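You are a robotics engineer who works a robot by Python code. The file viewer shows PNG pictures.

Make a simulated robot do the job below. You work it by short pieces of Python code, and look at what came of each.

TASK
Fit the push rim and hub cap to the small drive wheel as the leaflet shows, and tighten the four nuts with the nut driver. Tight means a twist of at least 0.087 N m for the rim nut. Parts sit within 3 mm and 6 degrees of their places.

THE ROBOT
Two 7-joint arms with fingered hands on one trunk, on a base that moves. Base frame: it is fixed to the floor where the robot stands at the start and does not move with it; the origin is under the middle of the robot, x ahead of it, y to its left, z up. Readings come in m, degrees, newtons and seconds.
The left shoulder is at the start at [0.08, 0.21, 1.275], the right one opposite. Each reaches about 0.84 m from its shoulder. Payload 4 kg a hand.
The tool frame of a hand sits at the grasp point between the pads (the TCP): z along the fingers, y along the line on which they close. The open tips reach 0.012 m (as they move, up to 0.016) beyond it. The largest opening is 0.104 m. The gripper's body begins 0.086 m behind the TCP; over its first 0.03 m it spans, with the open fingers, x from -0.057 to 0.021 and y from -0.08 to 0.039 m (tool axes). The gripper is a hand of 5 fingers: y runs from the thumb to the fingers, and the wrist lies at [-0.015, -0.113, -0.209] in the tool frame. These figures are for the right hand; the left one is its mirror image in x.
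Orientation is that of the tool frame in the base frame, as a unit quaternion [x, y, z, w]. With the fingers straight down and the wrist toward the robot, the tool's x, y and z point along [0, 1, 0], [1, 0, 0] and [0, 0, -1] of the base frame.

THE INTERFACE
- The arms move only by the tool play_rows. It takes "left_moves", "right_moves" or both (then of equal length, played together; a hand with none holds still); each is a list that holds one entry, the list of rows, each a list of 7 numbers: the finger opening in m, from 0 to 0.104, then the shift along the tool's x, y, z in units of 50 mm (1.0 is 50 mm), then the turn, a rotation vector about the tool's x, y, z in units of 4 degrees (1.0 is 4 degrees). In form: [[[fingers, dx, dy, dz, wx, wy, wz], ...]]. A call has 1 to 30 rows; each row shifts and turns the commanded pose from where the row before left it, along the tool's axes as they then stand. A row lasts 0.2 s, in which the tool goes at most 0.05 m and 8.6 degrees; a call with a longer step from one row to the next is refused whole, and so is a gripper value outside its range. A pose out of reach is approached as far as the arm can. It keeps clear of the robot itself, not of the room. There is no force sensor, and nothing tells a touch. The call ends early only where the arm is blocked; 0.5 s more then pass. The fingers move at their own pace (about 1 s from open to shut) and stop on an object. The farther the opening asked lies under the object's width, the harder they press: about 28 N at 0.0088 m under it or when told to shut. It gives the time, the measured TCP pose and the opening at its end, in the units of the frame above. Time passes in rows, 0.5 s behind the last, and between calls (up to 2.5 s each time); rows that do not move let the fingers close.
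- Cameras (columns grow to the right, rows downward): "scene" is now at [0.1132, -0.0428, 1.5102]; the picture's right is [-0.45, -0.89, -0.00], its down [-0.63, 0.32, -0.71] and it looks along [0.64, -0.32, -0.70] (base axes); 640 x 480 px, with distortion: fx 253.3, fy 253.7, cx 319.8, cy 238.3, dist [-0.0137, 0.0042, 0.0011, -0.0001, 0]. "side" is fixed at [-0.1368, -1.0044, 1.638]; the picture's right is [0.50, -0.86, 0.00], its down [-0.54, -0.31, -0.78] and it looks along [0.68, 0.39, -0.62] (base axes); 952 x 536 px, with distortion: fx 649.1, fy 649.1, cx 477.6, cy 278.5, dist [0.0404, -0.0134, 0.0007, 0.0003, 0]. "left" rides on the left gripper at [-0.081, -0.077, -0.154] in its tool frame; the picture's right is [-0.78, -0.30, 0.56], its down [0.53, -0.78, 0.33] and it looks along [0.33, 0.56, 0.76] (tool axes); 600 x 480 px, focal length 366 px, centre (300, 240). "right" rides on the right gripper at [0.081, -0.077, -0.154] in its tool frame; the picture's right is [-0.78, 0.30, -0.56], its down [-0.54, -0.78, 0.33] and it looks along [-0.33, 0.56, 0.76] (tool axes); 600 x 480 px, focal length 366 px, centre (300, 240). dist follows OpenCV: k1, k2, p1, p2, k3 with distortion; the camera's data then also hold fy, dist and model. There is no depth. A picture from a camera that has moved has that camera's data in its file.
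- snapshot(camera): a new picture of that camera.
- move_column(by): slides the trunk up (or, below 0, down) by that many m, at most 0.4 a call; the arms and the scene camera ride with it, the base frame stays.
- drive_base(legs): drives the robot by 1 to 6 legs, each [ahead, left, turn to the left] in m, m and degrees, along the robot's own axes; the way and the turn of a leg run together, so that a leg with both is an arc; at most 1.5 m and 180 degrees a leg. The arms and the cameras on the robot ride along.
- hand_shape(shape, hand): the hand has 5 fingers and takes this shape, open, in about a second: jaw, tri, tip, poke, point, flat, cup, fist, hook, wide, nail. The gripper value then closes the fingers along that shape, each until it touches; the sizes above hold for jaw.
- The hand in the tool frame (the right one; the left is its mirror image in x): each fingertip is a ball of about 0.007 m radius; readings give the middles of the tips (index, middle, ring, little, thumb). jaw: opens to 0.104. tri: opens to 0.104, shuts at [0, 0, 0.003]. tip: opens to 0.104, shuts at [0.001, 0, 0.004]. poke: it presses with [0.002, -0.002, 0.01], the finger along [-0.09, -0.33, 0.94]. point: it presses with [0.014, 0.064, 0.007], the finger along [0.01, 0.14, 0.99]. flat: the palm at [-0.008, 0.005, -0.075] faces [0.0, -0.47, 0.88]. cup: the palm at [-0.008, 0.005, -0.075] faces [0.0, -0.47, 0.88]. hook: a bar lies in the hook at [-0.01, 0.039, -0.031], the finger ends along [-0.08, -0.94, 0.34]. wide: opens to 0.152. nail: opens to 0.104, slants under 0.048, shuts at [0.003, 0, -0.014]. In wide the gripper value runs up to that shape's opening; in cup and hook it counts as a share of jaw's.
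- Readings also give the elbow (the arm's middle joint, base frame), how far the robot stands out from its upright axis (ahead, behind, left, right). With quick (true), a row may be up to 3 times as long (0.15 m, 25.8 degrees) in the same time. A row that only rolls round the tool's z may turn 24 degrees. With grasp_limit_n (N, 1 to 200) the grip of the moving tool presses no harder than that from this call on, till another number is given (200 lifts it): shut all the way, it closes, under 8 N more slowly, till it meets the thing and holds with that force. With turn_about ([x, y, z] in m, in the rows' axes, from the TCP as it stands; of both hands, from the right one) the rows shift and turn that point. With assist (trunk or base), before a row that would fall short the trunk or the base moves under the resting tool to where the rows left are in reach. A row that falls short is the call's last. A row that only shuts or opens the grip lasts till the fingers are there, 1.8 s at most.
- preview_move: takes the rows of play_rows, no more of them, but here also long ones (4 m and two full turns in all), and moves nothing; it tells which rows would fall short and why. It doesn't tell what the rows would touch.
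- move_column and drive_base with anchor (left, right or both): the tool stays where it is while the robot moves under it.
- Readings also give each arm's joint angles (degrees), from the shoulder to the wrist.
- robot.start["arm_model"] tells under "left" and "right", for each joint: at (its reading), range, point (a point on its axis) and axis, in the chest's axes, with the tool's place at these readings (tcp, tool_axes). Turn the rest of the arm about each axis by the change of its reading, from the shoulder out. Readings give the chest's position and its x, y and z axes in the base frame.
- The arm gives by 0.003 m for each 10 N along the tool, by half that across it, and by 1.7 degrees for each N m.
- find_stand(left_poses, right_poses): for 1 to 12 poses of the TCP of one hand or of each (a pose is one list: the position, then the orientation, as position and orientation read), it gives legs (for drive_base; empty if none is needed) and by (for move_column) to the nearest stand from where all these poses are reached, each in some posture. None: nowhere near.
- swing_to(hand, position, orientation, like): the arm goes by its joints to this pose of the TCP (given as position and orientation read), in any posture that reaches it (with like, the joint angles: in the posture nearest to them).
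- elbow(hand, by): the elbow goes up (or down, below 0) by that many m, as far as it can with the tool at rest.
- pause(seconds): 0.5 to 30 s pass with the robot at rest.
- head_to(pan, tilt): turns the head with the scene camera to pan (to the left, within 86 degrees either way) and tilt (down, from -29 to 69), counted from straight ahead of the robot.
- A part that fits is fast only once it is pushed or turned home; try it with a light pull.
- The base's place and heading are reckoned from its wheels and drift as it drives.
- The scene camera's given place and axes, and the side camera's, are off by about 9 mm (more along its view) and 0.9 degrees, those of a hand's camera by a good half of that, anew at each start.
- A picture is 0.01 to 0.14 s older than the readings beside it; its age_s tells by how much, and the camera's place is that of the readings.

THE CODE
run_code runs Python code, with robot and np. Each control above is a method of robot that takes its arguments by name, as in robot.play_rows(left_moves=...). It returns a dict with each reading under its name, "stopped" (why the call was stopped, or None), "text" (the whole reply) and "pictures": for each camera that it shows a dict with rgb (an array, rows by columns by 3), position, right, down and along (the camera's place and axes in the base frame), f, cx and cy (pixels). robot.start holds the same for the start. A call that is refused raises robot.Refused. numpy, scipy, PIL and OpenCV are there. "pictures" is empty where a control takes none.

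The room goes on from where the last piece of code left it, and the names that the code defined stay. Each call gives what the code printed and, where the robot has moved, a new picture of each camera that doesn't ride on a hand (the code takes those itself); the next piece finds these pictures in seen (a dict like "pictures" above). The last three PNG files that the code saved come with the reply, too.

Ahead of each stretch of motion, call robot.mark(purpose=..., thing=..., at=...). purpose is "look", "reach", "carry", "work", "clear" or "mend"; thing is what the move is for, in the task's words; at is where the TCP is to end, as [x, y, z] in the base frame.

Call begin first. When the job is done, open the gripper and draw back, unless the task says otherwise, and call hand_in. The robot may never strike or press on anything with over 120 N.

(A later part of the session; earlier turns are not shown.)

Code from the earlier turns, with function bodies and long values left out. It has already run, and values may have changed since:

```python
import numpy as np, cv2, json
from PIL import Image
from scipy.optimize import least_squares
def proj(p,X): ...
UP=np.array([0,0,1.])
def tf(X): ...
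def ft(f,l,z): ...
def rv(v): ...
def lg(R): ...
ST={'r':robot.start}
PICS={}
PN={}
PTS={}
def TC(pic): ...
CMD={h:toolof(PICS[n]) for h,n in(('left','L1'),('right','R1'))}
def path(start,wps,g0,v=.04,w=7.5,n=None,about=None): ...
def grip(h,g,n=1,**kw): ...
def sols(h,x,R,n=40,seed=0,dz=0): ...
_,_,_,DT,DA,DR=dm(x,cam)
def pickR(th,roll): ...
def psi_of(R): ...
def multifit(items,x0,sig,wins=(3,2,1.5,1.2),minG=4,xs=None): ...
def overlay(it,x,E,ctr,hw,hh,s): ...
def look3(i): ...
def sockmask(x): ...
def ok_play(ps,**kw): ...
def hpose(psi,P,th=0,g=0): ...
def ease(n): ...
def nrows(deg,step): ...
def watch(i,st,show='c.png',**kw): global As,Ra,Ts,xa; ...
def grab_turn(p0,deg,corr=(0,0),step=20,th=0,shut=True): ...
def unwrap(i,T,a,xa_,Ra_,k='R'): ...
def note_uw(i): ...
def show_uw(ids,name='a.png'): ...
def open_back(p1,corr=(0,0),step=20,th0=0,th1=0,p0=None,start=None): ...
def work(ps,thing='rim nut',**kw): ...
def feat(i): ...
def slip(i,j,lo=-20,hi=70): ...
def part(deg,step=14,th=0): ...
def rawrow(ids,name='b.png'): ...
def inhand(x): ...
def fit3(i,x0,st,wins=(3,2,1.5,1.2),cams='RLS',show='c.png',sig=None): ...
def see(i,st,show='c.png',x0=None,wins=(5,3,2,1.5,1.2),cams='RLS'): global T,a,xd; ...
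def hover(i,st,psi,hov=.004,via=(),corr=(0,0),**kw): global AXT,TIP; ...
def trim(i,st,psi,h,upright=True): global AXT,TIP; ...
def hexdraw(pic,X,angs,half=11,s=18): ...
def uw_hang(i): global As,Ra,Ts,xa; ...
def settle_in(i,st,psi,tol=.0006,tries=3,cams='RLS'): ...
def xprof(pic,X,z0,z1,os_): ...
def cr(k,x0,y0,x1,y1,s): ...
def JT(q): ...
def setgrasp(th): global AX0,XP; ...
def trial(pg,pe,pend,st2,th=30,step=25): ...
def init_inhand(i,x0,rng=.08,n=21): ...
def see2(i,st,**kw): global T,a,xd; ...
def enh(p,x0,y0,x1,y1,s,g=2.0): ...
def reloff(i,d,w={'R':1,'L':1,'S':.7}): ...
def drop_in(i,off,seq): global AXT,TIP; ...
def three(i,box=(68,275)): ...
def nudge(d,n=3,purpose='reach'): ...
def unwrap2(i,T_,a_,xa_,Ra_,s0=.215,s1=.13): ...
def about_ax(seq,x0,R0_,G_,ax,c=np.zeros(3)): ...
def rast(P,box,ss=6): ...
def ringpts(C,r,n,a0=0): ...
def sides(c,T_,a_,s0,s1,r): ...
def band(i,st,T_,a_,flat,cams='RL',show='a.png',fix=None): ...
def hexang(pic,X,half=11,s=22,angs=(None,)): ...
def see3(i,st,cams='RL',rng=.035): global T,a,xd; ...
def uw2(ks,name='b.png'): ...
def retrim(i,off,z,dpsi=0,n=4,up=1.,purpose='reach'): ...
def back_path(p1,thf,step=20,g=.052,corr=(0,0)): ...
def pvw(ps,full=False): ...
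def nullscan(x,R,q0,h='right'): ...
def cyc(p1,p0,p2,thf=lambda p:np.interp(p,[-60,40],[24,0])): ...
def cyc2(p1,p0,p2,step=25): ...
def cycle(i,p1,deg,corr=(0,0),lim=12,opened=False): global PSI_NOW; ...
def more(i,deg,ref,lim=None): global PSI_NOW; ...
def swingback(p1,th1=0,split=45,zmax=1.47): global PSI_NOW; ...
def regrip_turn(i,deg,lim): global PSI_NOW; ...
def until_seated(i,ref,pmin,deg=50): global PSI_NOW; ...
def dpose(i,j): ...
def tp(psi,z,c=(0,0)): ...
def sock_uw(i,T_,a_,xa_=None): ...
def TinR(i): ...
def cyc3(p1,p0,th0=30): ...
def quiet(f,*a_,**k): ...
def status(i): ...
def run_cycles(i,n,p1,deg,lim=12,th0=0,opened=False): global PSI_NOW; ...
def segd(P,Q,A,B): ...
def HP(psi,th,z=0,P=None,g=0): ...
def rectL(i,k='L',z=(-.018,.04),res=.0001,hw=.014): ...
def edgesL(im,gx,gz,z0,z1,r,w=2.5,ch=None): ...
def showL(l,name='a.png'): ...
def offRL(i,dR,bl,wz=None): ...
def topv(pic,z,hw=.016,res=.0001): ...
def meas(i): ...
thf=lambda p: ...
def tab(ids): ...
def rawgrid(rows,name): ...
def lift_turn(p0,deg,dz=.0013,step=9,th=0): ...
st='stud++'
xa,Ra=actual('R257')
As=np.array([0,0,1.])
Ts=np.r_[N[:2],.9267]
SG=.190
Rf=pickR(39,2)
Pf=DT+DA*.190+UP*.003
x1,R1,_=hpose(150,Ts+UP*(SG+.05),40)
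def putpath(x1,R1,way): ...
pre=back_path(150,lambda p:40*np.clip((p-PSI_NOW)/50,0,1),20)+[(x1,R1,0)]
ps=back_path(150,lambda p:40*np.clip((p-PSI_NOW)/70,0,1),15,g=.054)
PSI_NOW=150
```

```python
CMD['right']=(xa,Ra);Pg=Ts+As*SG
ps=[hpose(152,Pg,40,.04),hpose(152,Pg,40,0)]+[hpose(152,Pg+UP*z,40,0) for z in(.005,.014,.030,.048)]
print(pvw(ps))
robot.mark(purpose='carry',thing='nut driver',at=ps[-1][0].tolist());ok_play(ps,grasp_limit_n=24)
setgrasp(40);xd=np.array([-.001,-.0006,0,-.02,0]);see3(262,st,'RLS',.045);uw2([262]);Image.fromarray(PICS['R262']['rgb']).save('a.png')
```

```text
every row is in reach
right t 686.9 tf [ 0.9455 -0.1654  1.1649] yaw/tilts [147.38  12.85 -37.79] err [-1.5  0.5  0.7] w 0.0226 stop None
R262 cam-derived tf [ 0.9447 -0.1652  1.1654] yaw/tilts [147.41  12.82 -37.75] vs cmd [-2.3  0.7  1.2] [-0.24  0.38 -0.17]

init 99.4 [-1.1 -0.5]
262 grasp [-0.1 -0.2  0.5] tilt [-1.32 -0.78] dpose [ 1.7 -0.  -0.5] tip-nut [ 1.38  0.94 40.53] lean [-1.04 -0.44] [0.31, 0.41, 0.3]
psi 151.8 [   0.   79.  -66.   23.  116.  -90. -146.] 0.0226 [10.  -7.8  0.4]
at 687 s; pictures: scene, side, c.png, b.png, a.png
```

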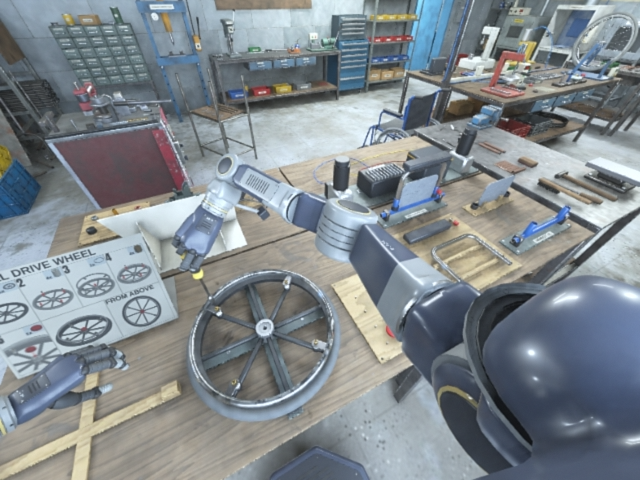

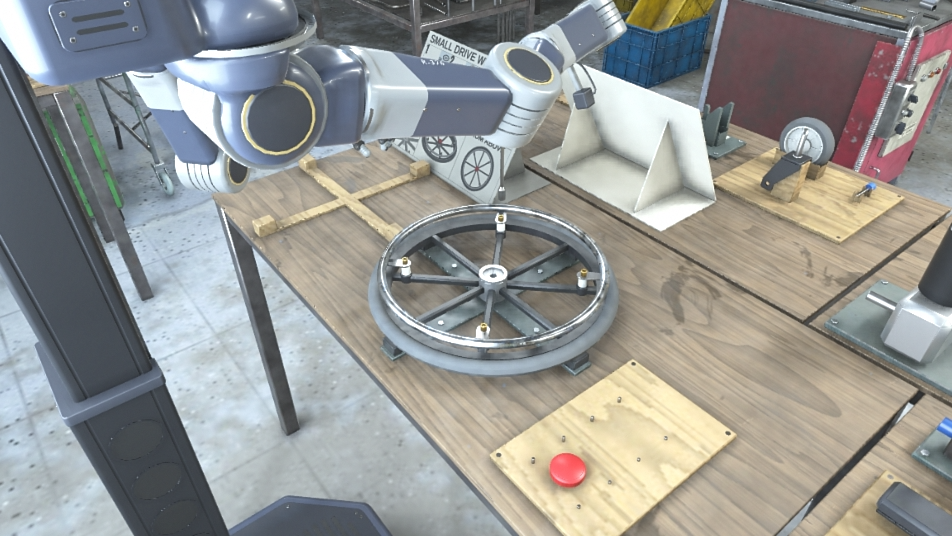

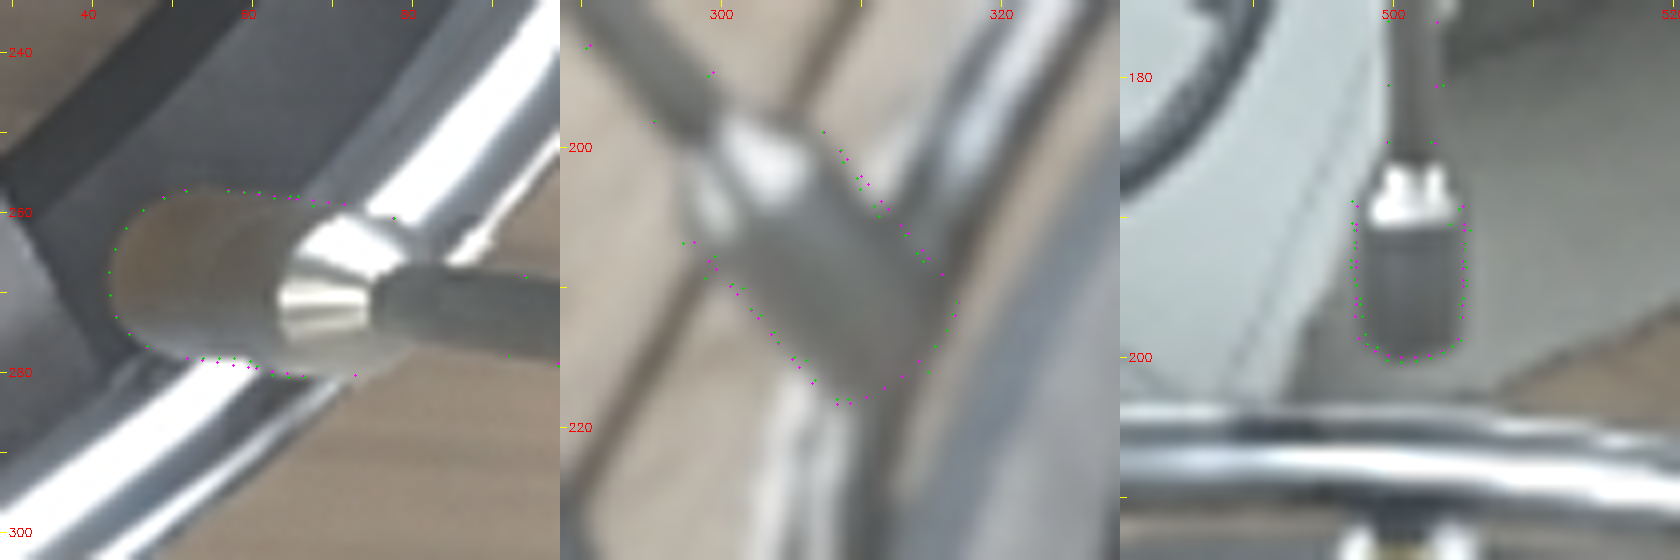

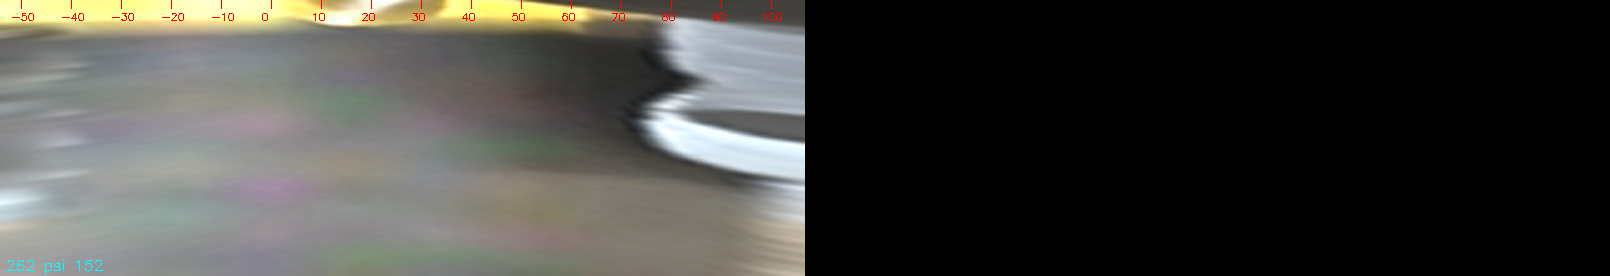

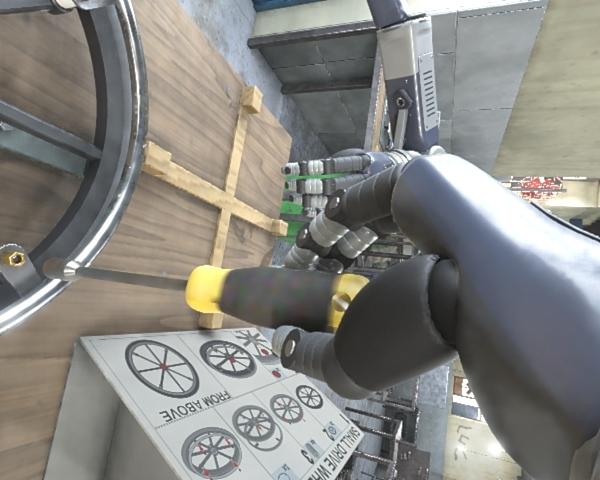

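```python
Rf=pickR(38.5,5);Pf=DT+DA*.190+UP*.003;x1,R1=CMD['right']
Rs=[hpose(75,x1,40)[1],hpose(-5,x1,40)[1]];Rs+=[rv(lg(Rf@Rs[-1].T)*.72)@Rs[-1],Rf]
P=[ft(.85,-.35,1.18),ft(.75,-.55,1.15),ft(.66,-.735,1.03),Pf+UP*.055]
ps=path((x1,R1),[(p,R,0) for p,R in zip(P,Rs)],0,v=.05,w=11.5);print(len(ps),pvw(ps))
ax=inhand(xd)[0];print(np.round([tf(x+R@ax) for x,R,_ in ps],2).tolist())
assert 'every row' in pvw(ps)
robot.mark(purpose='carry',thing='nut driver',at=ps[-1][0].tolist());ok_play(ps,quick=True)
look3(263);print(np.round(ST['r']['right_joint angles']),ST['r']['right_width'])
Image.fromarray(np.hstack([PICS[k]['rgb'] for k in('R263','R76','R73')])).save('a.png')
```

```text
25 every row is in reach
[[0.94, -0.18, 0.98], [0.93, -0.21, 0.98], [0.92, -0.23, 0.98], [0.9, -0.26, 0.99], [0.89, -0.29, 0.99], [0.87, -0.32, 0.99], [0.86, -0.35, 0.99], [0.84, -0.38, 0.99], [0.83, -0.41, 0.99], [0.81, -0.44, 0.98], [0.79, -0.46, 0.98], [0.78, -0.49, 0.97], [0.76, -0.52, 0.97], [0.75, -0.55, 0.96], [0.76, -0.56, 0.95], [0.77, -0.57, 0.95], [0.78, -0.59, 0.95], [0.8, -0.6, 0.95], [0.81, -0.63, 0.95], [0.82, -0.65, 0.95], [0.83, -0.68, 0.95], [0.83, -0.72, 0.95], [0.83, -0.76, 0.94], [0.83, -0.8, 0.93], [0.83, -0.82, 0.92]]
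right t 694.0 tf [ 0.6361 -0.8001  0.9283] yaw/tilts [-102.66  -20.73   46.02] err [-2.3  0.2  4.2] w 0.0223 stop None
R263 cam-derived tf [ 0.6359 -0.8013  0.9288] yaw/tilts [-102.71  -20.64   45.94] vs cmd [-2.5 -0.9  4.6] [-0.26  0.44  0.11]
[ 66.  -7.   8.  81.  56. -22.  -5.] 0.0223
at 694 s; pictures: scene, side, a.png
```

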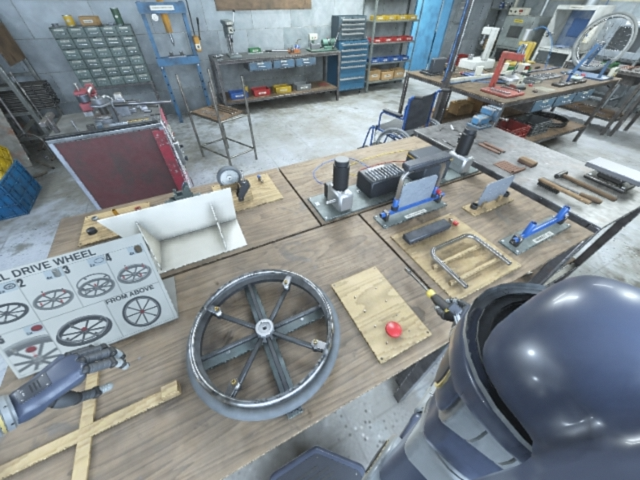

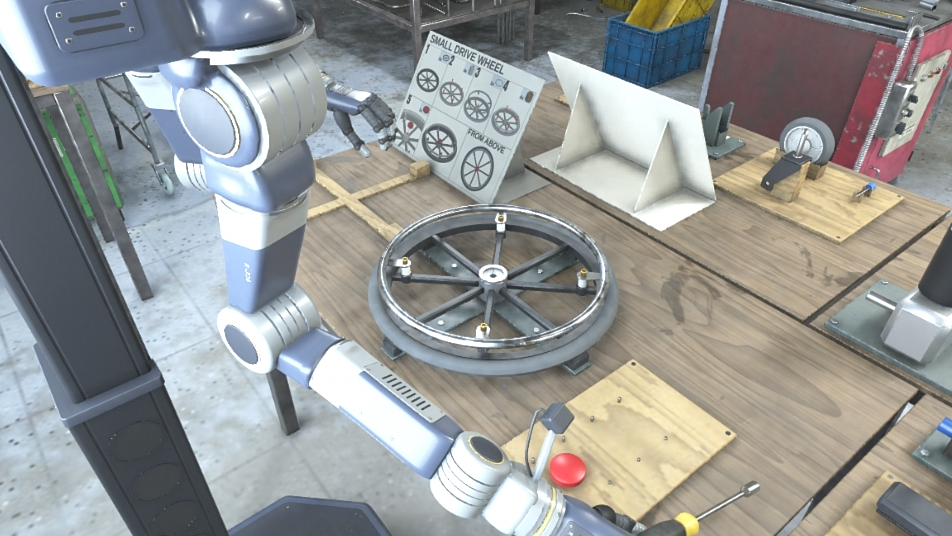

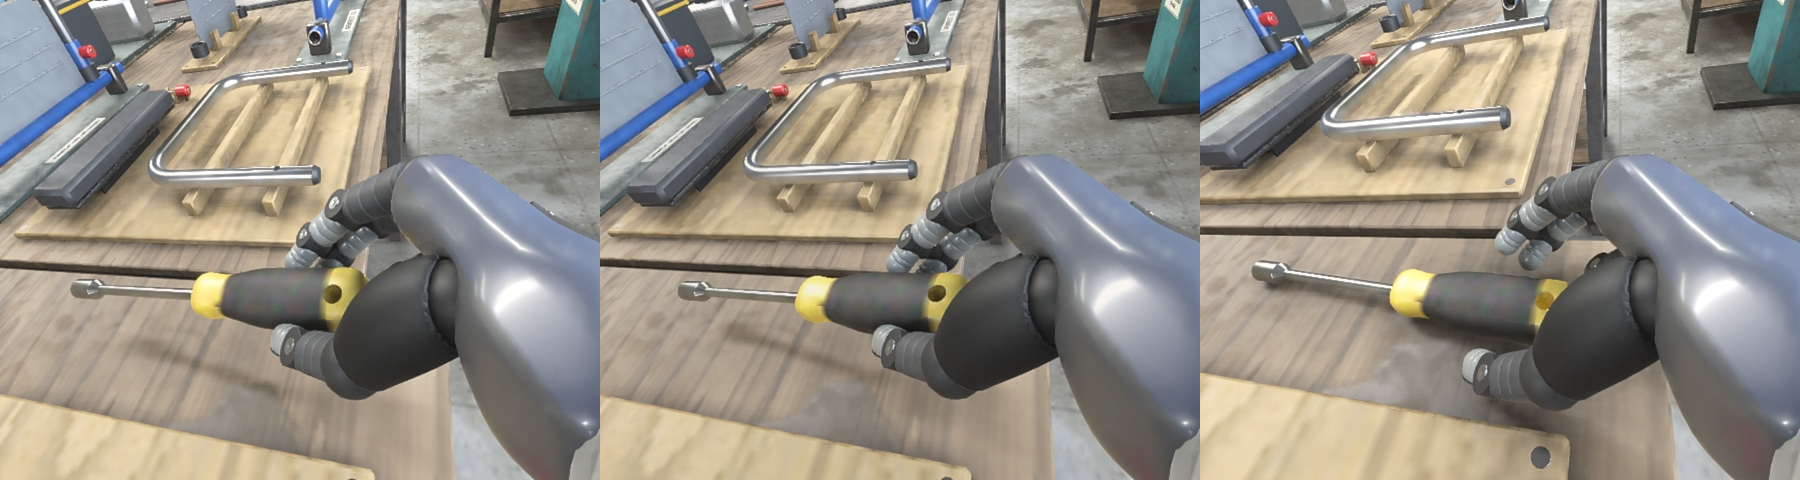

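```python
x0,R0_=CMD['right']
ps=[(x0+ft(0,-.0005,z),R0_,0) for z in(-.012,-.028,-.041,-.051,-.057,-.0592)]
robot.mark(purpose='carry',thing='nut driver',at=ps[-1][0].tolist());ok_play(ps)
look3(264);print(ST['r']['right_width'])
Image.fromarray(np.hstack([PICS[k]['rgb'] for k in('R264','R74')])).save('a.png')
```

```text
right t 696.0 tf [ 0.6357 -0.801   0.8692] yaw/tilts [-102.76  -20.48   46.3 ] err [-2.7 -0.2  4.3] w 0.0227 stop None
R264 cam-derived tf [ 0.6352 -0.8002  0.8703] yaw/tilts [-102.71  -20.6    46.19] vs cmd [-3.2  0.7  5.3] [-0.27  0.2   0.19]
0.0227
at 696 s; pictures: scene, side, a.png
```

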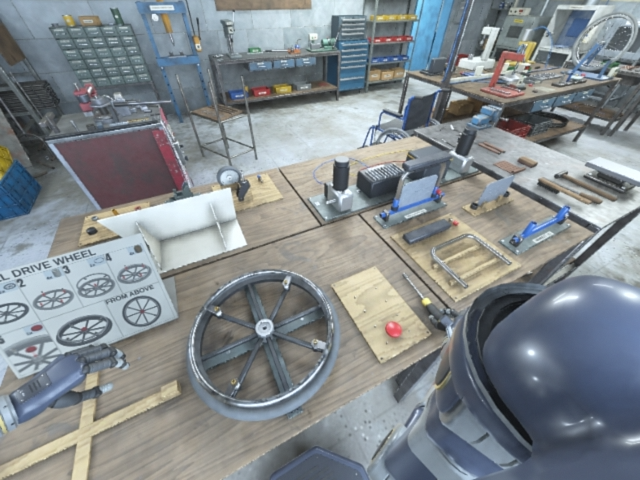

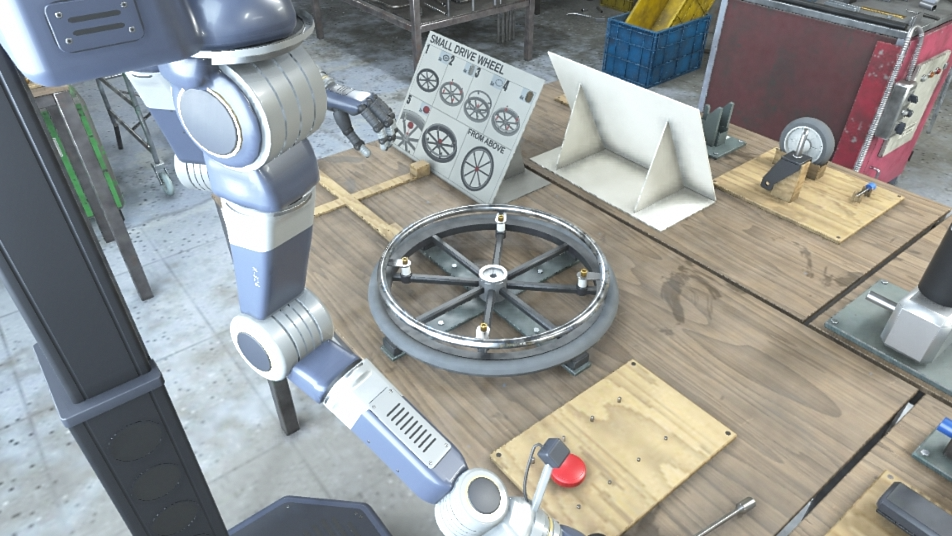

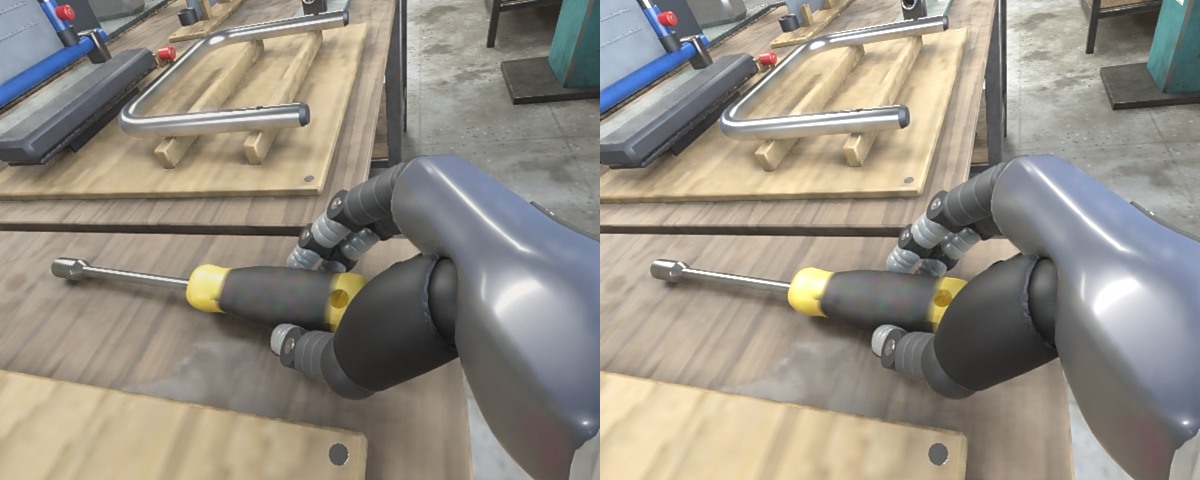

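```python
CAP0=ft(.67,-.64,.872)
def views(X,r,maxn=12,filt=None,th=.06):
    o=[]
    for k in PICS:
        try: c=TC(k)
        except Exception: continue
        d=(X-c['position'])@c['along']
        if d<.05: continue
        u=proj(c,X)[0];h=r*c['f']/d;H,W=c['rgb'].shape[:2]
        if not(h<u[0]<W-h and h<u[1]<H-h): continue
        if filt is not None and not filt(c,u,h): continue
        v=tf(c['position']-X);o.append((round(float(d/c['f']*1e3),2),k,int(np.degrees(np.arctan2(v[1],v[0]))),int(np.degrees(np.arctan2(v[2],np.hypot(*v[:2]))))))
    return sorted(o)
def red(c,u,h):
    p=c['rgb'][int(u[1]-h*.5):int(u[1]+h*.5),int(u[0]-h*.5):int(u[0]+h*.5)].astype(float);return p.size and ((p[...,0]-p[...,1])>60).mean()>.5
V=views(CAP0,.03,filt=red);print([v for v in V if v[1][0] in 'RL'])
def sheet(ks,X,r,name,n=4,s=450):
    ims=[]
    for k in ks:
        c=TC(k);u=proj(c,X)[0];h=r*c['f']/((X-c['position'])@c['along']);M=np.array([[2*h/s,0,u[0]-h],[0,2*h/s,u[1]-h]])
        im=cv2.warpAffine(c['rgb'],M,(s,s),flags=cv2.INTER_CUBIC|cv2.WARP_INVERSE_MAP);cv2.putText(im,k,(5,20),0,.7,(0,255,255),2);ims.append(im)
    while len(ims)%n: ims.append(ims[0]*0)
    Image.fromarray(np.vstack([np.hstack(ims[i:i+n]) for i in range(0,len(ims),n)])).save(name)
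sheet([v[1] for v in V if v[1][0] in 'RL'][:11]+['S257'],CAP0,.05,'a.png')
```

```text
[(0.65, 'R3', 112, 77), (0.93, 'R7', 87, 43), (0.96, 'R9', 90, 30), (1.01, 'R11', 90, 33), (1.01, 'R8', 90, 33), (1.03, 'R49', 60, 38), (1.15, 'R1', 172, 55), (1.15, 'R2', 172, 55), (1.24, 'R247', 93, 49), (1.25, 'R248', 93, 49), (1.28, 'R231', 90, 49), (1.28, 'R236', 91, 49), (1.29, 'R221', 91, 49), (1.29, 'R225', 91, 49), (1.29, 'R227', 91, 49), (1.29, 'R229', 91, 49), (1.29, 'R233', 91, 49), (1.3, 'R223', 91, 49), (1.43, 'R100', 49, 40), (1.51, 'R123', 48, 40), (1.54, 'R121', 48, 40), (1.54, 'R80', 50, 32), (1.54, 'R84', 49, 32), (1.56, 'R86', 50, 33), (1.58, 'R89', 48, 32), (1.58, 'R92', 48, 33), (1.58, 'R93', 48, 33), (1.74, 'L11', 88, 18), (1.74, 'L14', 88, 18), (1.74, 'L15', 88, 18), (1.74, 'L16', 88, 18), (1.74, 'L17', 88, 18), (1.74, 'L18', 88, 18), (1.74, 'L19', 88, 18), (1.74, 'L27', 88, 18), (1.74, 'L3', 88, 18), (1.74, 'L30', 88, 18), (1.74, 'L8', 88, 18), (1.74, 'L9', 88, 18), (1.85, 'R161', 78, 34), (1.86, 'R156', 78, 34), (1.86, 'R158', 78, 34)]
at 696 s; pictures: a.png
```

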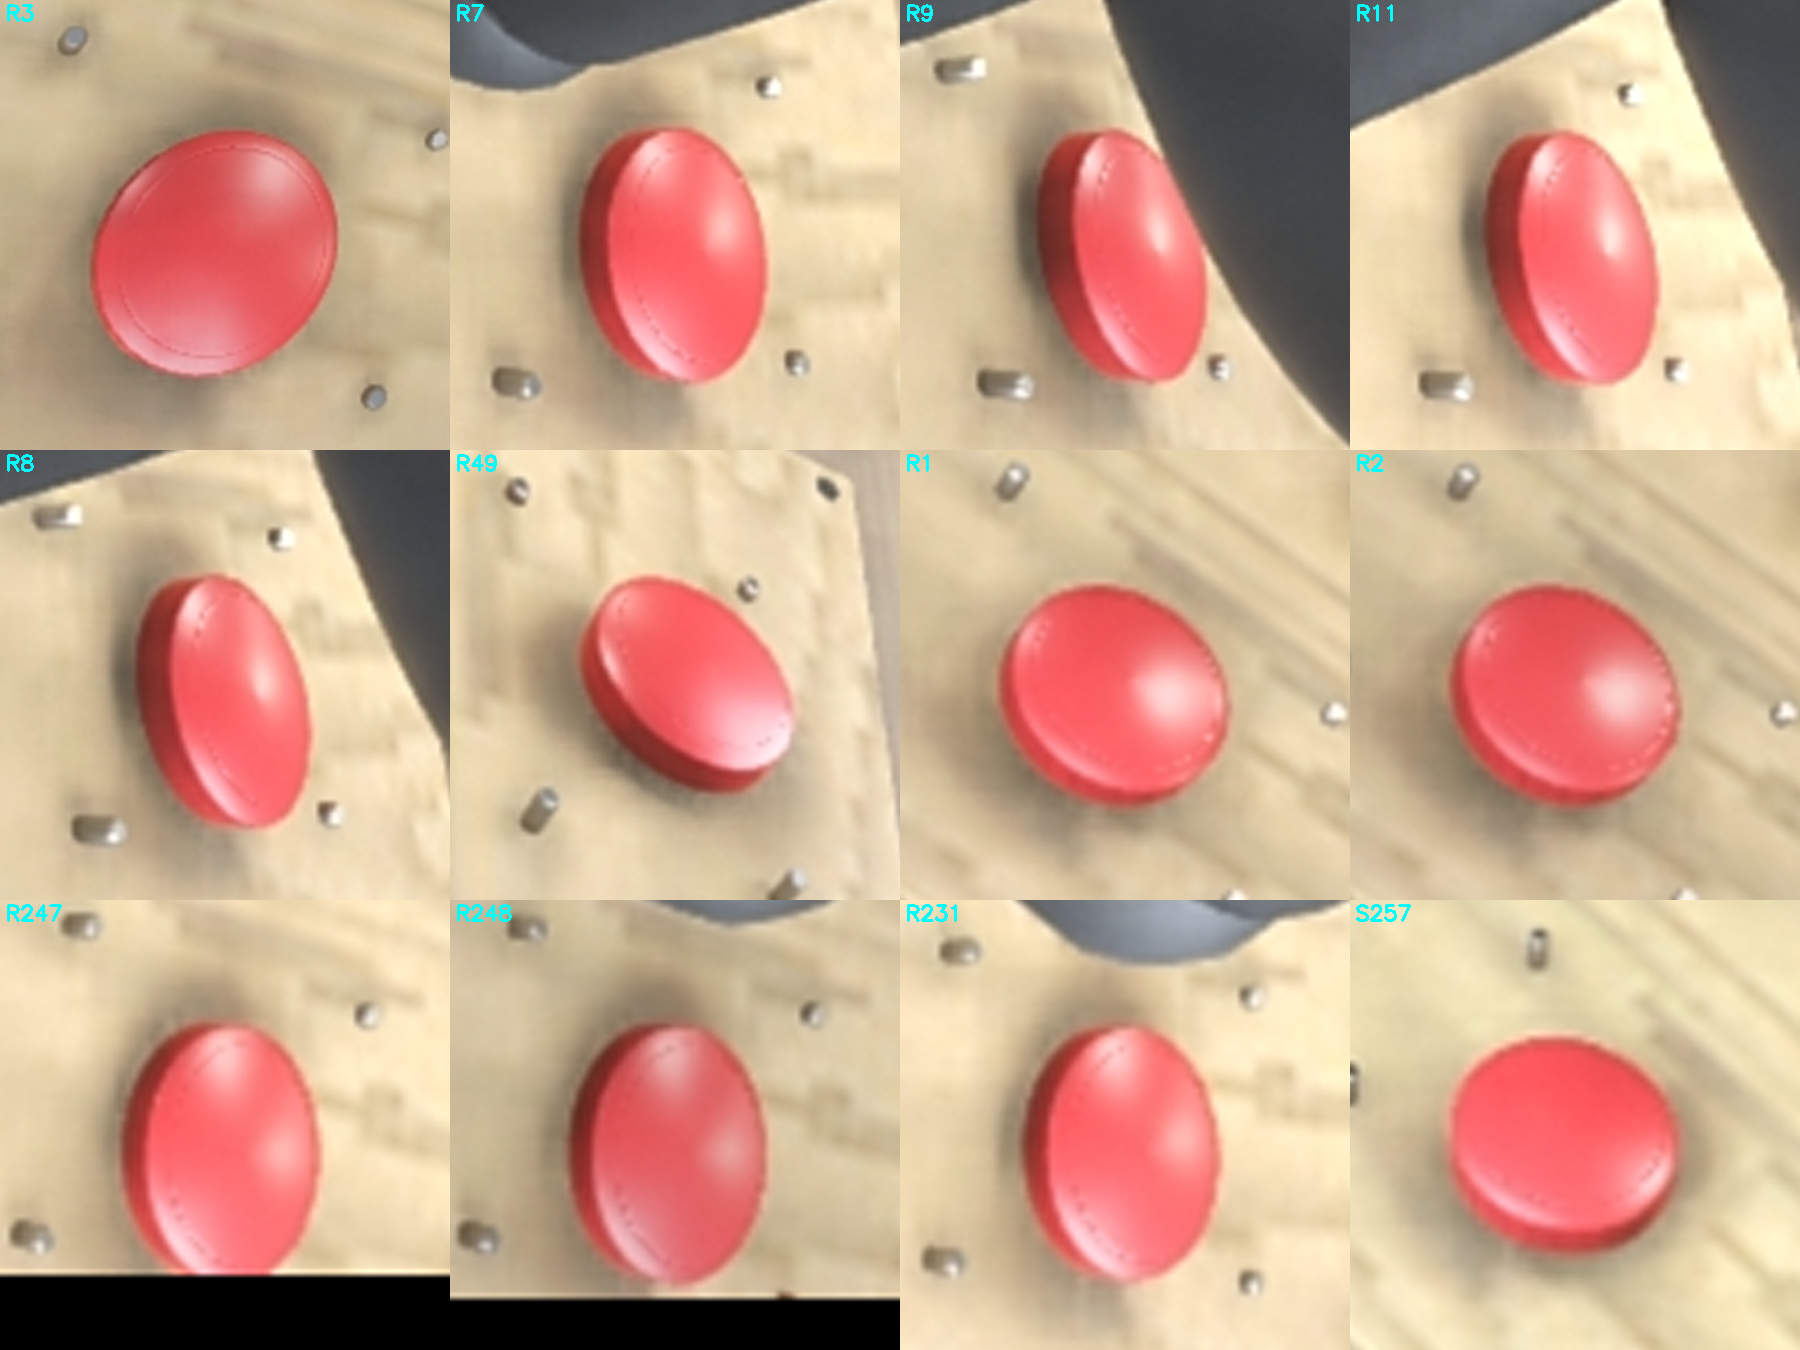

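```python
def redcont(k,X,r=.04,up=4):
    c=TC(k);u=proj(c,X)[0];h=int(r*c['f']/((X-c['position'])@c['along']))+2;H,W=c['rgb'].shape[:2]
    x0,y0=max(0,int(u[0])-h),max(0,int(u[1])-h);im=c['rgb'][y0:int(u[1])+h,x0:int(u[0])+h].astype(np.float32);im=cv2.resize(im,None,fx=up,fy=up,interpolation=cv2.INTER_CUBIC)
    s=(im[...,0]-im[...,1])/(im[...,0]+im[...,1]+20);m=(s>.17).astype(np.uint8);m=cv2.morphologyEx(m,cv2.MORPH_CLOSE,np.ones((9,9)));cs,_=cv2.findContours(m,cv2.RETR_EXTERNAL,cv2.CHAIN_APPROX_NONE);P=max(cs,key=len)[:,0].astype(float)
    hull=cv2.convexHull(P.astype(np.float32));P=P[[abs(cv2.pointPolygonTest(hull,(float(p[0]),float(p[1])),True))<1.5 for p in P]]
    P=(P+.5)/up-.5+[x0,y0];P=P[(P[:,0]>1)&(P[:,1]>1)&(P[:,0]<W-2)&(P[:,1]<H-2)]
    return P[::max(1,len(P)//70)]
TT=np.linspace(0,2*np.pi,72,endpoint=False);CIR=np.c_[np.cos(TT),np.sin(TT),0*TT]
def hulld(U,P):
    from scipy.spatial import ConvexHull
    e=ConvexHull(U).equations;return (P@e[:,:2].T+e[:,2]).max(1)
def capmodel(C,r,h,dome,R=np.eye(3)):
    return C+np.vstack([CIR*r,CIR*r+[0,0,h]]+[CIR*r*f+[0,0,h+dome*(1-f*f)] for f in(.9,.75,.5,.2)])@R.T
ks=['R3','R7','R11','R8','R49','R1','R231','R221','R100','R84','L11','S257','S262'];CT={k:redcont(k,CAP0) for k in ks};CM={k:TC(k) for k in ks}
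def res(x):
    o=[]
    for j,k in enumerate(ks):
        d=x[6+3*j:9+3*j];o.append(hulld(proj(CM[k],capmodel(x[:3]+d,*x[3:6])),CT[k])/.5/np.sqrt(len(CT[k])/12));o.append(d/(.0005 if k in PN else .0012))
    return np.concatenate(o)
s=least_squares(res,np.r_[CAP0,.024,.007,.003,np.zeros(3*len(ks))],x_scale=.001,loss='soft_l1');print(np.round(tf(s.x[:3]),4),np.round(s.x[3:6]*1e3,2),s.cost,np.round(np.sqrt(np.diag(np.linalg.inv(s.jac.T@s.jac)))[:6]*1e3,2));CAP=s.x[:6].copy()
print({k:np.round(tf(s.x[6+3*j:9+3*j])*1e3,1).tolist() for j,k in enumerate(ks)})
HUB0=PTS['hub']+[0,0,.003]
def bright(c,u,h):
    p=c['rgb'][int(u[1]-h*.6):int(u[1]+h*.6),int(u[0]-h*.6):int(u[0]+h*.6)].astype(float);return p.size and p.mean()>130 and np.abs(p[...,0]-p[...,2]).mean()<16
VH=views(HUB0,.035,filt=bright);print([v for v in VH if v[1][0] in 'RL'][:70])
sheet(['L11','L14','L3','L8'],CAP0,.045,'b.png')
```

```text
[ 0.6652 -0.6409  0.8658] [25.05  8.53  8.01] 24.18049833850901 [0.23 0.31 0.39 0.08 0.26 1.15]
{'R3': [0.0, 0.2, 0.1], 'R7': [-0.3, -0.1, 0.1], 'R11': [-1.1, 0.2, -0.6], 'R8': [0.1, 0.0, 0.0], 'R49': [0.1, 0.1, -0.2], 'R1': [-0.0, 0.1, 0.0], 'R231': [-0.1, -0.0, -0.0], 'R221': [0.1, -0.1, 0.0], 'R100': [0.2, -0.6, -0.0], 'R84': [1.0, -0.5, -0.8], 'L11': [0.4, -0.5, 0.4], 'S257': [0.1, -0.0, 0.2], 'S262': [0.1, -0.0, 0.2]}
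[(0.54, 'R9', 179, 46), (0.59, 'R11', 179, 49), (0.6, 'R8', -179, 50), (0.69, 'R31', 137, 56), (0.74, 'R62', 61, 34), (0.78, 'R22', 149, 32), (0.79, 'R24', 149, 33), (0.83, 'R21', 149, 36), (0.84, 'R249', 176, 53), (0.85, 'R39', -129, 30), (0.85, 'R45', -147, 34), (0.86, 'R38', -129, 31), (0.87, 'R37', -128, 31), (0.89, 'R107', -87, 69), (0.9, 'R244', -176, 66), (0.9, 'R245', -176, 66), (0.9, 'R250', 176, 56), (0.9, 'R44', -147, 37), (0.91, 'R36', -127, 34), (0.94, 'R231', -174, 64), (0.94, 'R40', -129, 36), (0.95, 'R184', 73, 46), (0.95, 'R221', -175, 64), (0.95, 'R225', -174, 64), (0.95, 'R227', -175, 64), (0.95, 'R229', -174, 64), (0.95, 'R233', -175, 64), (0.95, 'R236', -174, 64), (0.96, 'R183', 73, 46), (0.96, 'R223', -175, 65), (0.99, 'R247', -173, 63), (0.99, 'R248', -173, 63), (1.0, 'R243', -171, 62), (1.02, 'R79', -77, 46), (1.03, 'R78', -78, 46), (1.03, 'R81', -78, 46), (1.03, 'R82', -78, 46), (1.03, 'R83', -77, 46), (1.03, 'R88', -78, 47), (1.04, 'R85', -77, 47), (1.04, 'R90', -80, 48), (1.04, 'R91', -79, 48), (1.05, 'R87', -77, 48), (1.06, 'R242', -167, 59), (1.06, 'R77', -77, 49), (1.07, 'R156', 103, 59), (1.07, 'R158', 104, 59), (1.07, 'R161', 103, 59), (1.1, 'R217', -161, 46), (1.1, 'R218', -161, 46), (1.11, 'R102', -73, 57), (1.11, 'R215', -164, 48), (1.11, 'R216', -162, 46), (1.11, 'R237', -118, 54), (1.11, 'R241', -163, 58), (1.11, 'R94', -73, 57), (1.11, 'R96', -72, 57), (1.11, 'R98', -73, 58), (1.12, 'R246', -162, 57), (1.15, 'R202', 56, 53), (1.16, 'R188', 57, 54), (1.17, 'R177', 112, 55), (1.18, 'R176', 112, 55), (1.18, 'R235', -155, 55), (1.2, 'R165', 116, 55), (1.2, 'R240', -152, 54), (1.21, 'R170', 118, 54), (1.23, 'R175', 122, 53), (1.26, 'L11', 109, 25), (1.26, 'L14', 109, 25)]
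at 696 s; pictures: b.png
```

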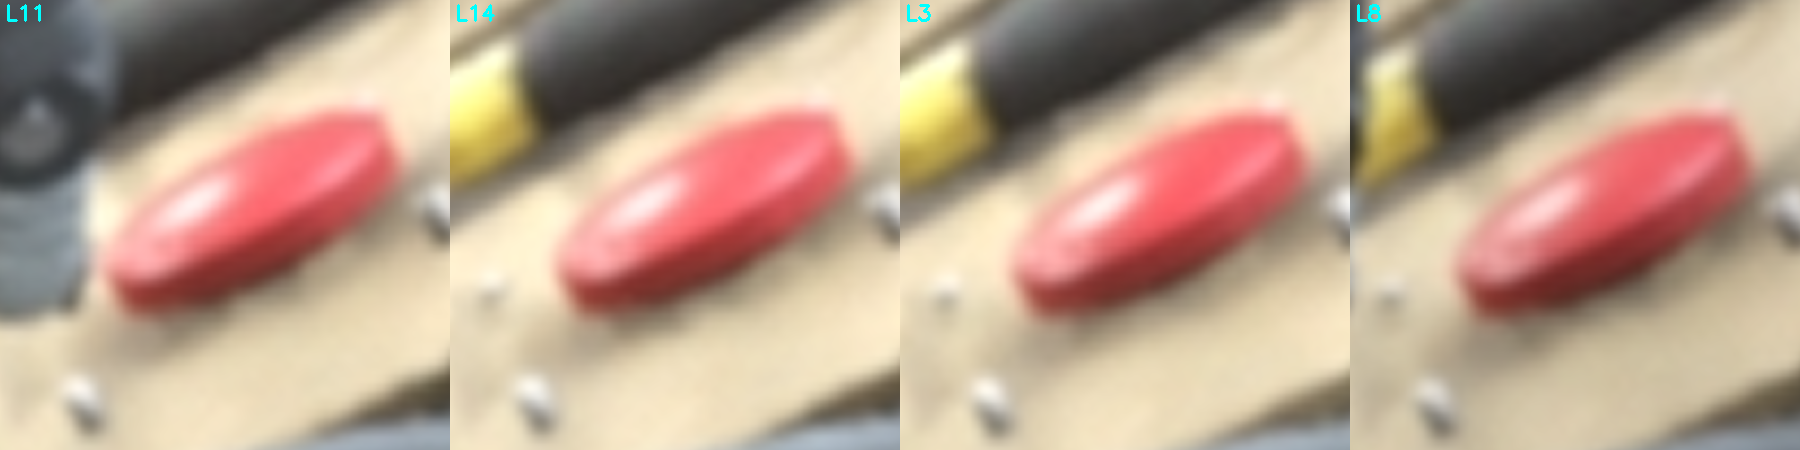

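```python
sheet(['R9','R11','R31','R62','R249','R107','R244','R39','R184','R22','R215','R156'],HUB0,.04,'a.png')
im=PICS['R262']['rgb'][325:480,70:370];a1=cv2.resize(im[::-1,::-1],None,fx=4,fy=4,interpolation=cv2.INTER_CUBIC);Image.fromarray(a1).save('b.png')
```

```text
at 696 s; pictures: a.png, b.png
```

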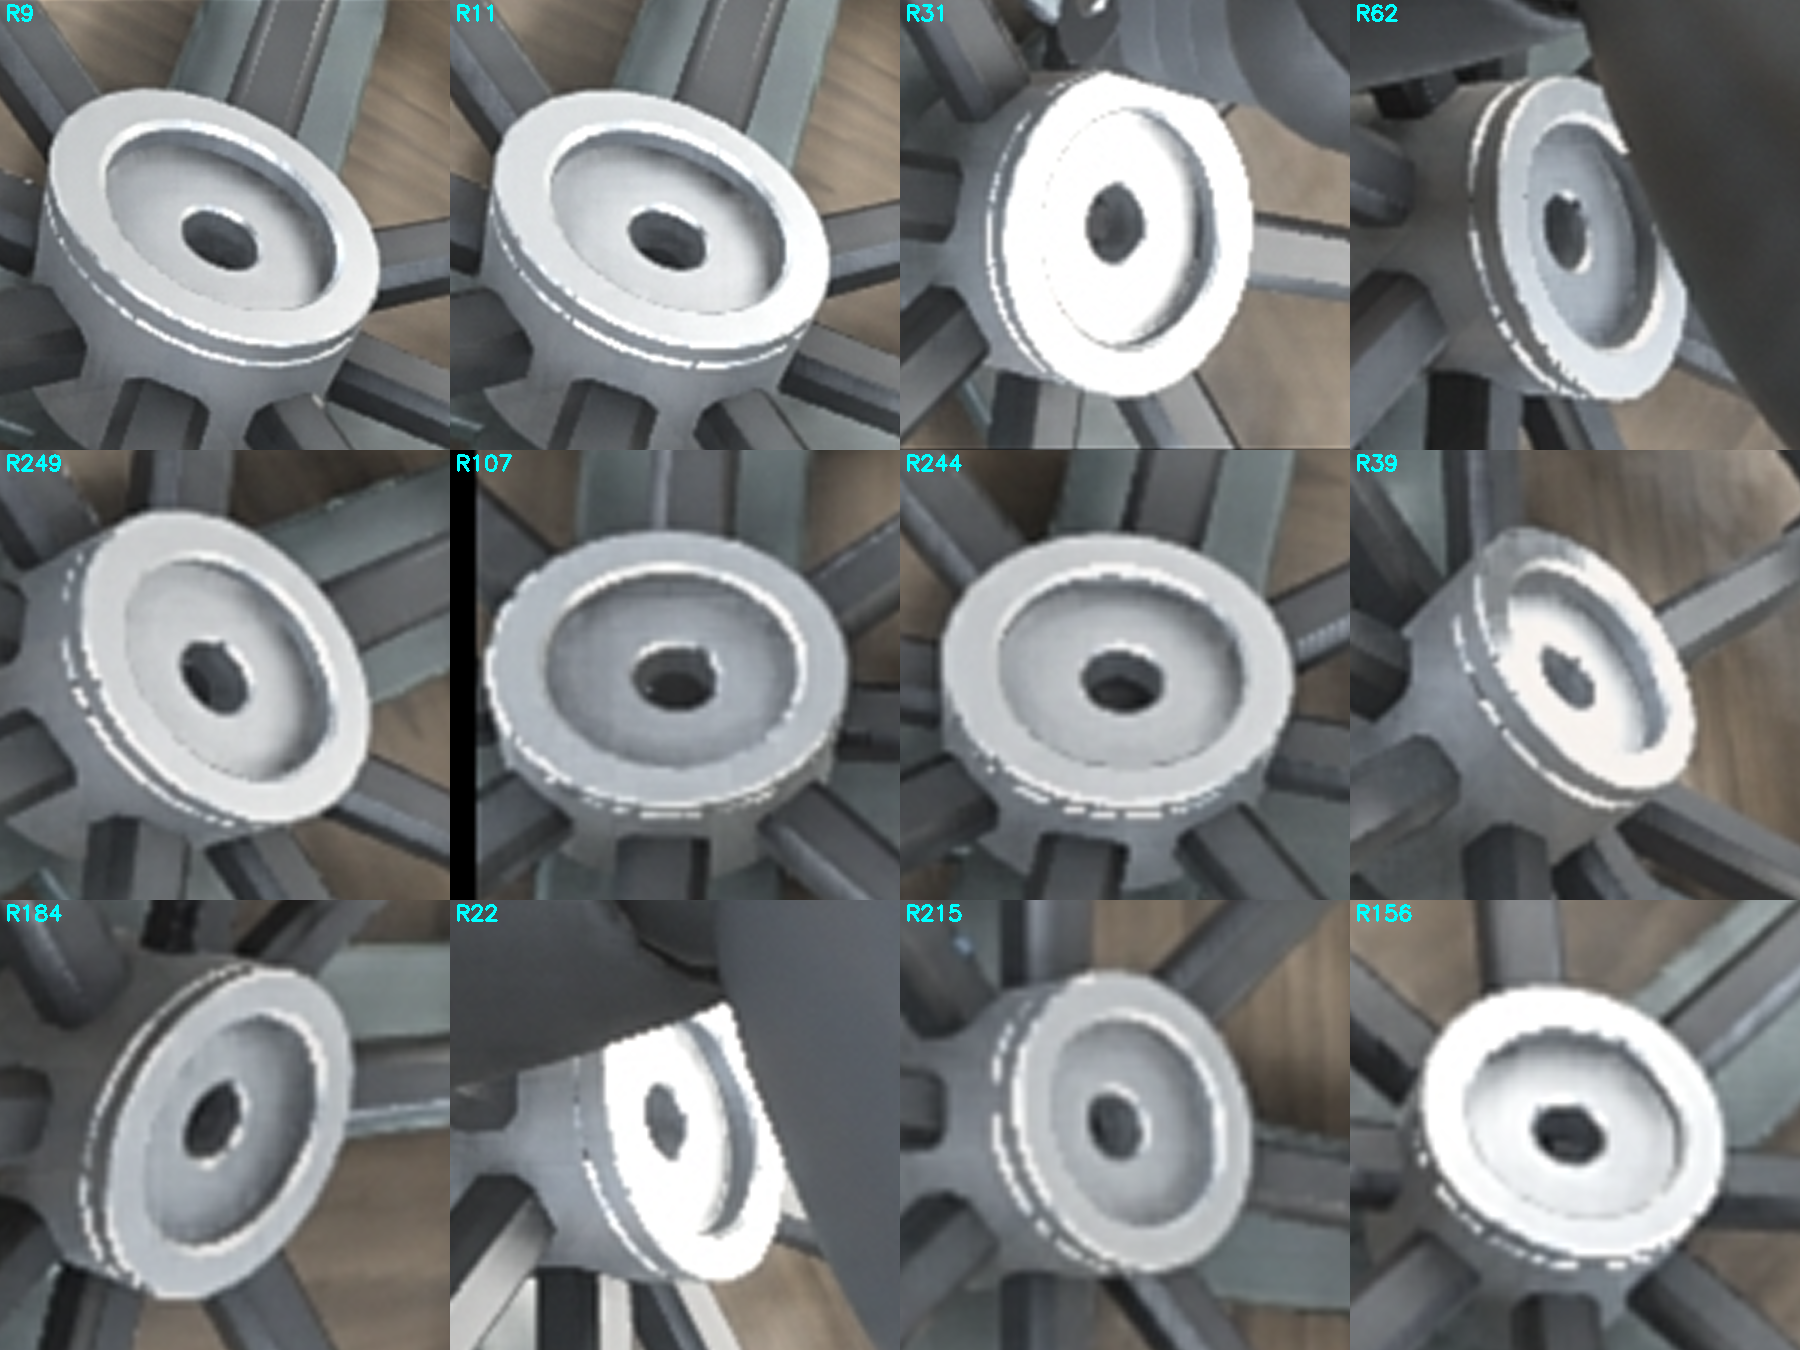

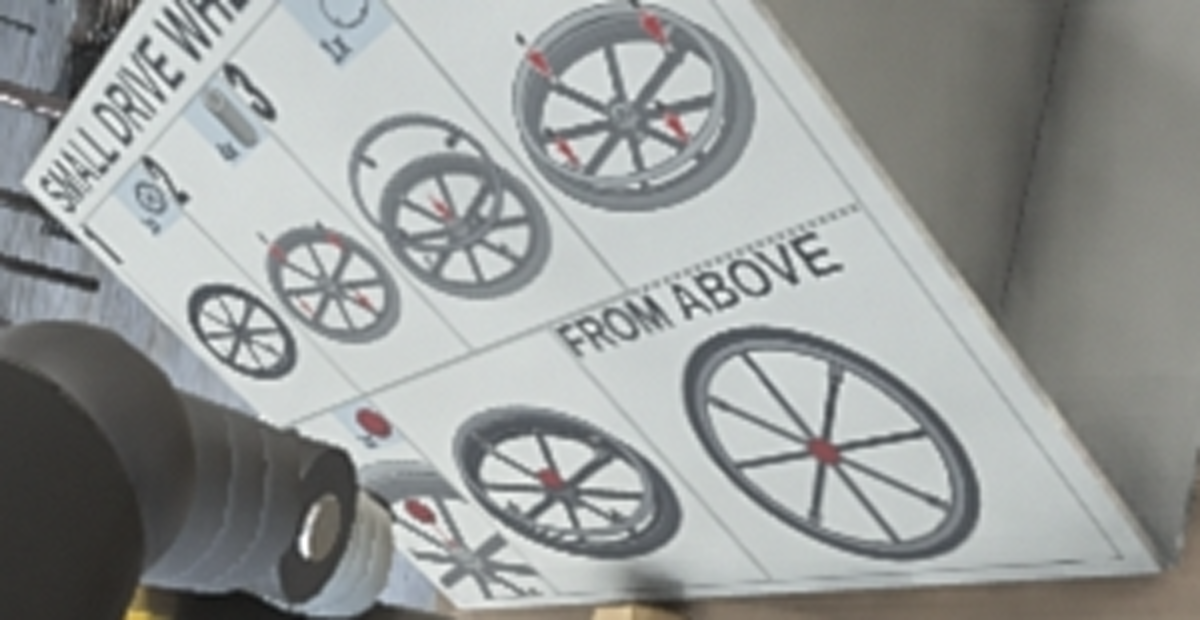

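```python
ks=['R9','R11','R249','R107','R244','R184','R215','R156'];items=[]
def hubpts(cam,x,d=0,parts='oif'):
    C=x[:3]+d;v=cam['position']-C;a0=np.arctan2(v[1],v[0]);P=[];Q=[]
    for key,r,z,an in(('o',x[3],0,np.linspace(100,260,24)),('i',x[4],0,np.linspace(-75,75,16)),('f',x[5],x[6],np.linspace(130,230,10))):
        if key not in parts: continue
        t=a0+np.radians(an);f=lambda t:C+np.c_[r*np.cos(t),r*np.sin(t),0*t+z];P.append(f(t));Q.append(f(t+.01))
    return np.vstack(P),np.vstack(Q)
for j,k in enumerate(ks):
    cam=TC(k);items.append((cam['rgb'],cam,lambda x,cam=cam,j=j:hubpts(cam,x,x[7+3*j:10+3*j]),None,.6/(np.linalg.norm(cam['position']-HUB0)/.366)))
x,sd,rm,E=multifit(items,np.r_[PTS['hub'][:2],.9145,.026,.018,.0175,-.0055,np.zeros(3*len(ks))],np.r_[.001,.001,.003,.003,.003,.003,.003,[.0005]*(3*len(ks))],wins=(5,4,3,2,1.5))
print(np.round(tf(x[:3]),4),np.round(x[3:7]*1e3,2),np.round(sd[:7]*1e3,2),rm);HUB=x[:7].copy()
ims=[cv2.resize(overlay(it,x,e,HUB0,*([int(.036*366/((HUB0-it[1]['position'])@it[1]['along']))]*2),6),(480,480)) for it,e in zip(items,E)]
Image.fromarray(np.vstack([np.hstack(ims[:4]),np.hstack(ims[4:])])).save('a.png')
```

```text
[ 0.8335 -0.2783  0.915 ] [ 26.18  19.    23.02 -12.69] [0.23 0.2  0.38 0.09 0.08 0.29 0.4 ] [(0.36, 46), (0.4, 46), (0.34, 48), (0.4, 48), (0.34, 48), (0.37, 48), (0.31, 50), (0.31, 48)]
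at 696 s; pictures: a.png
```

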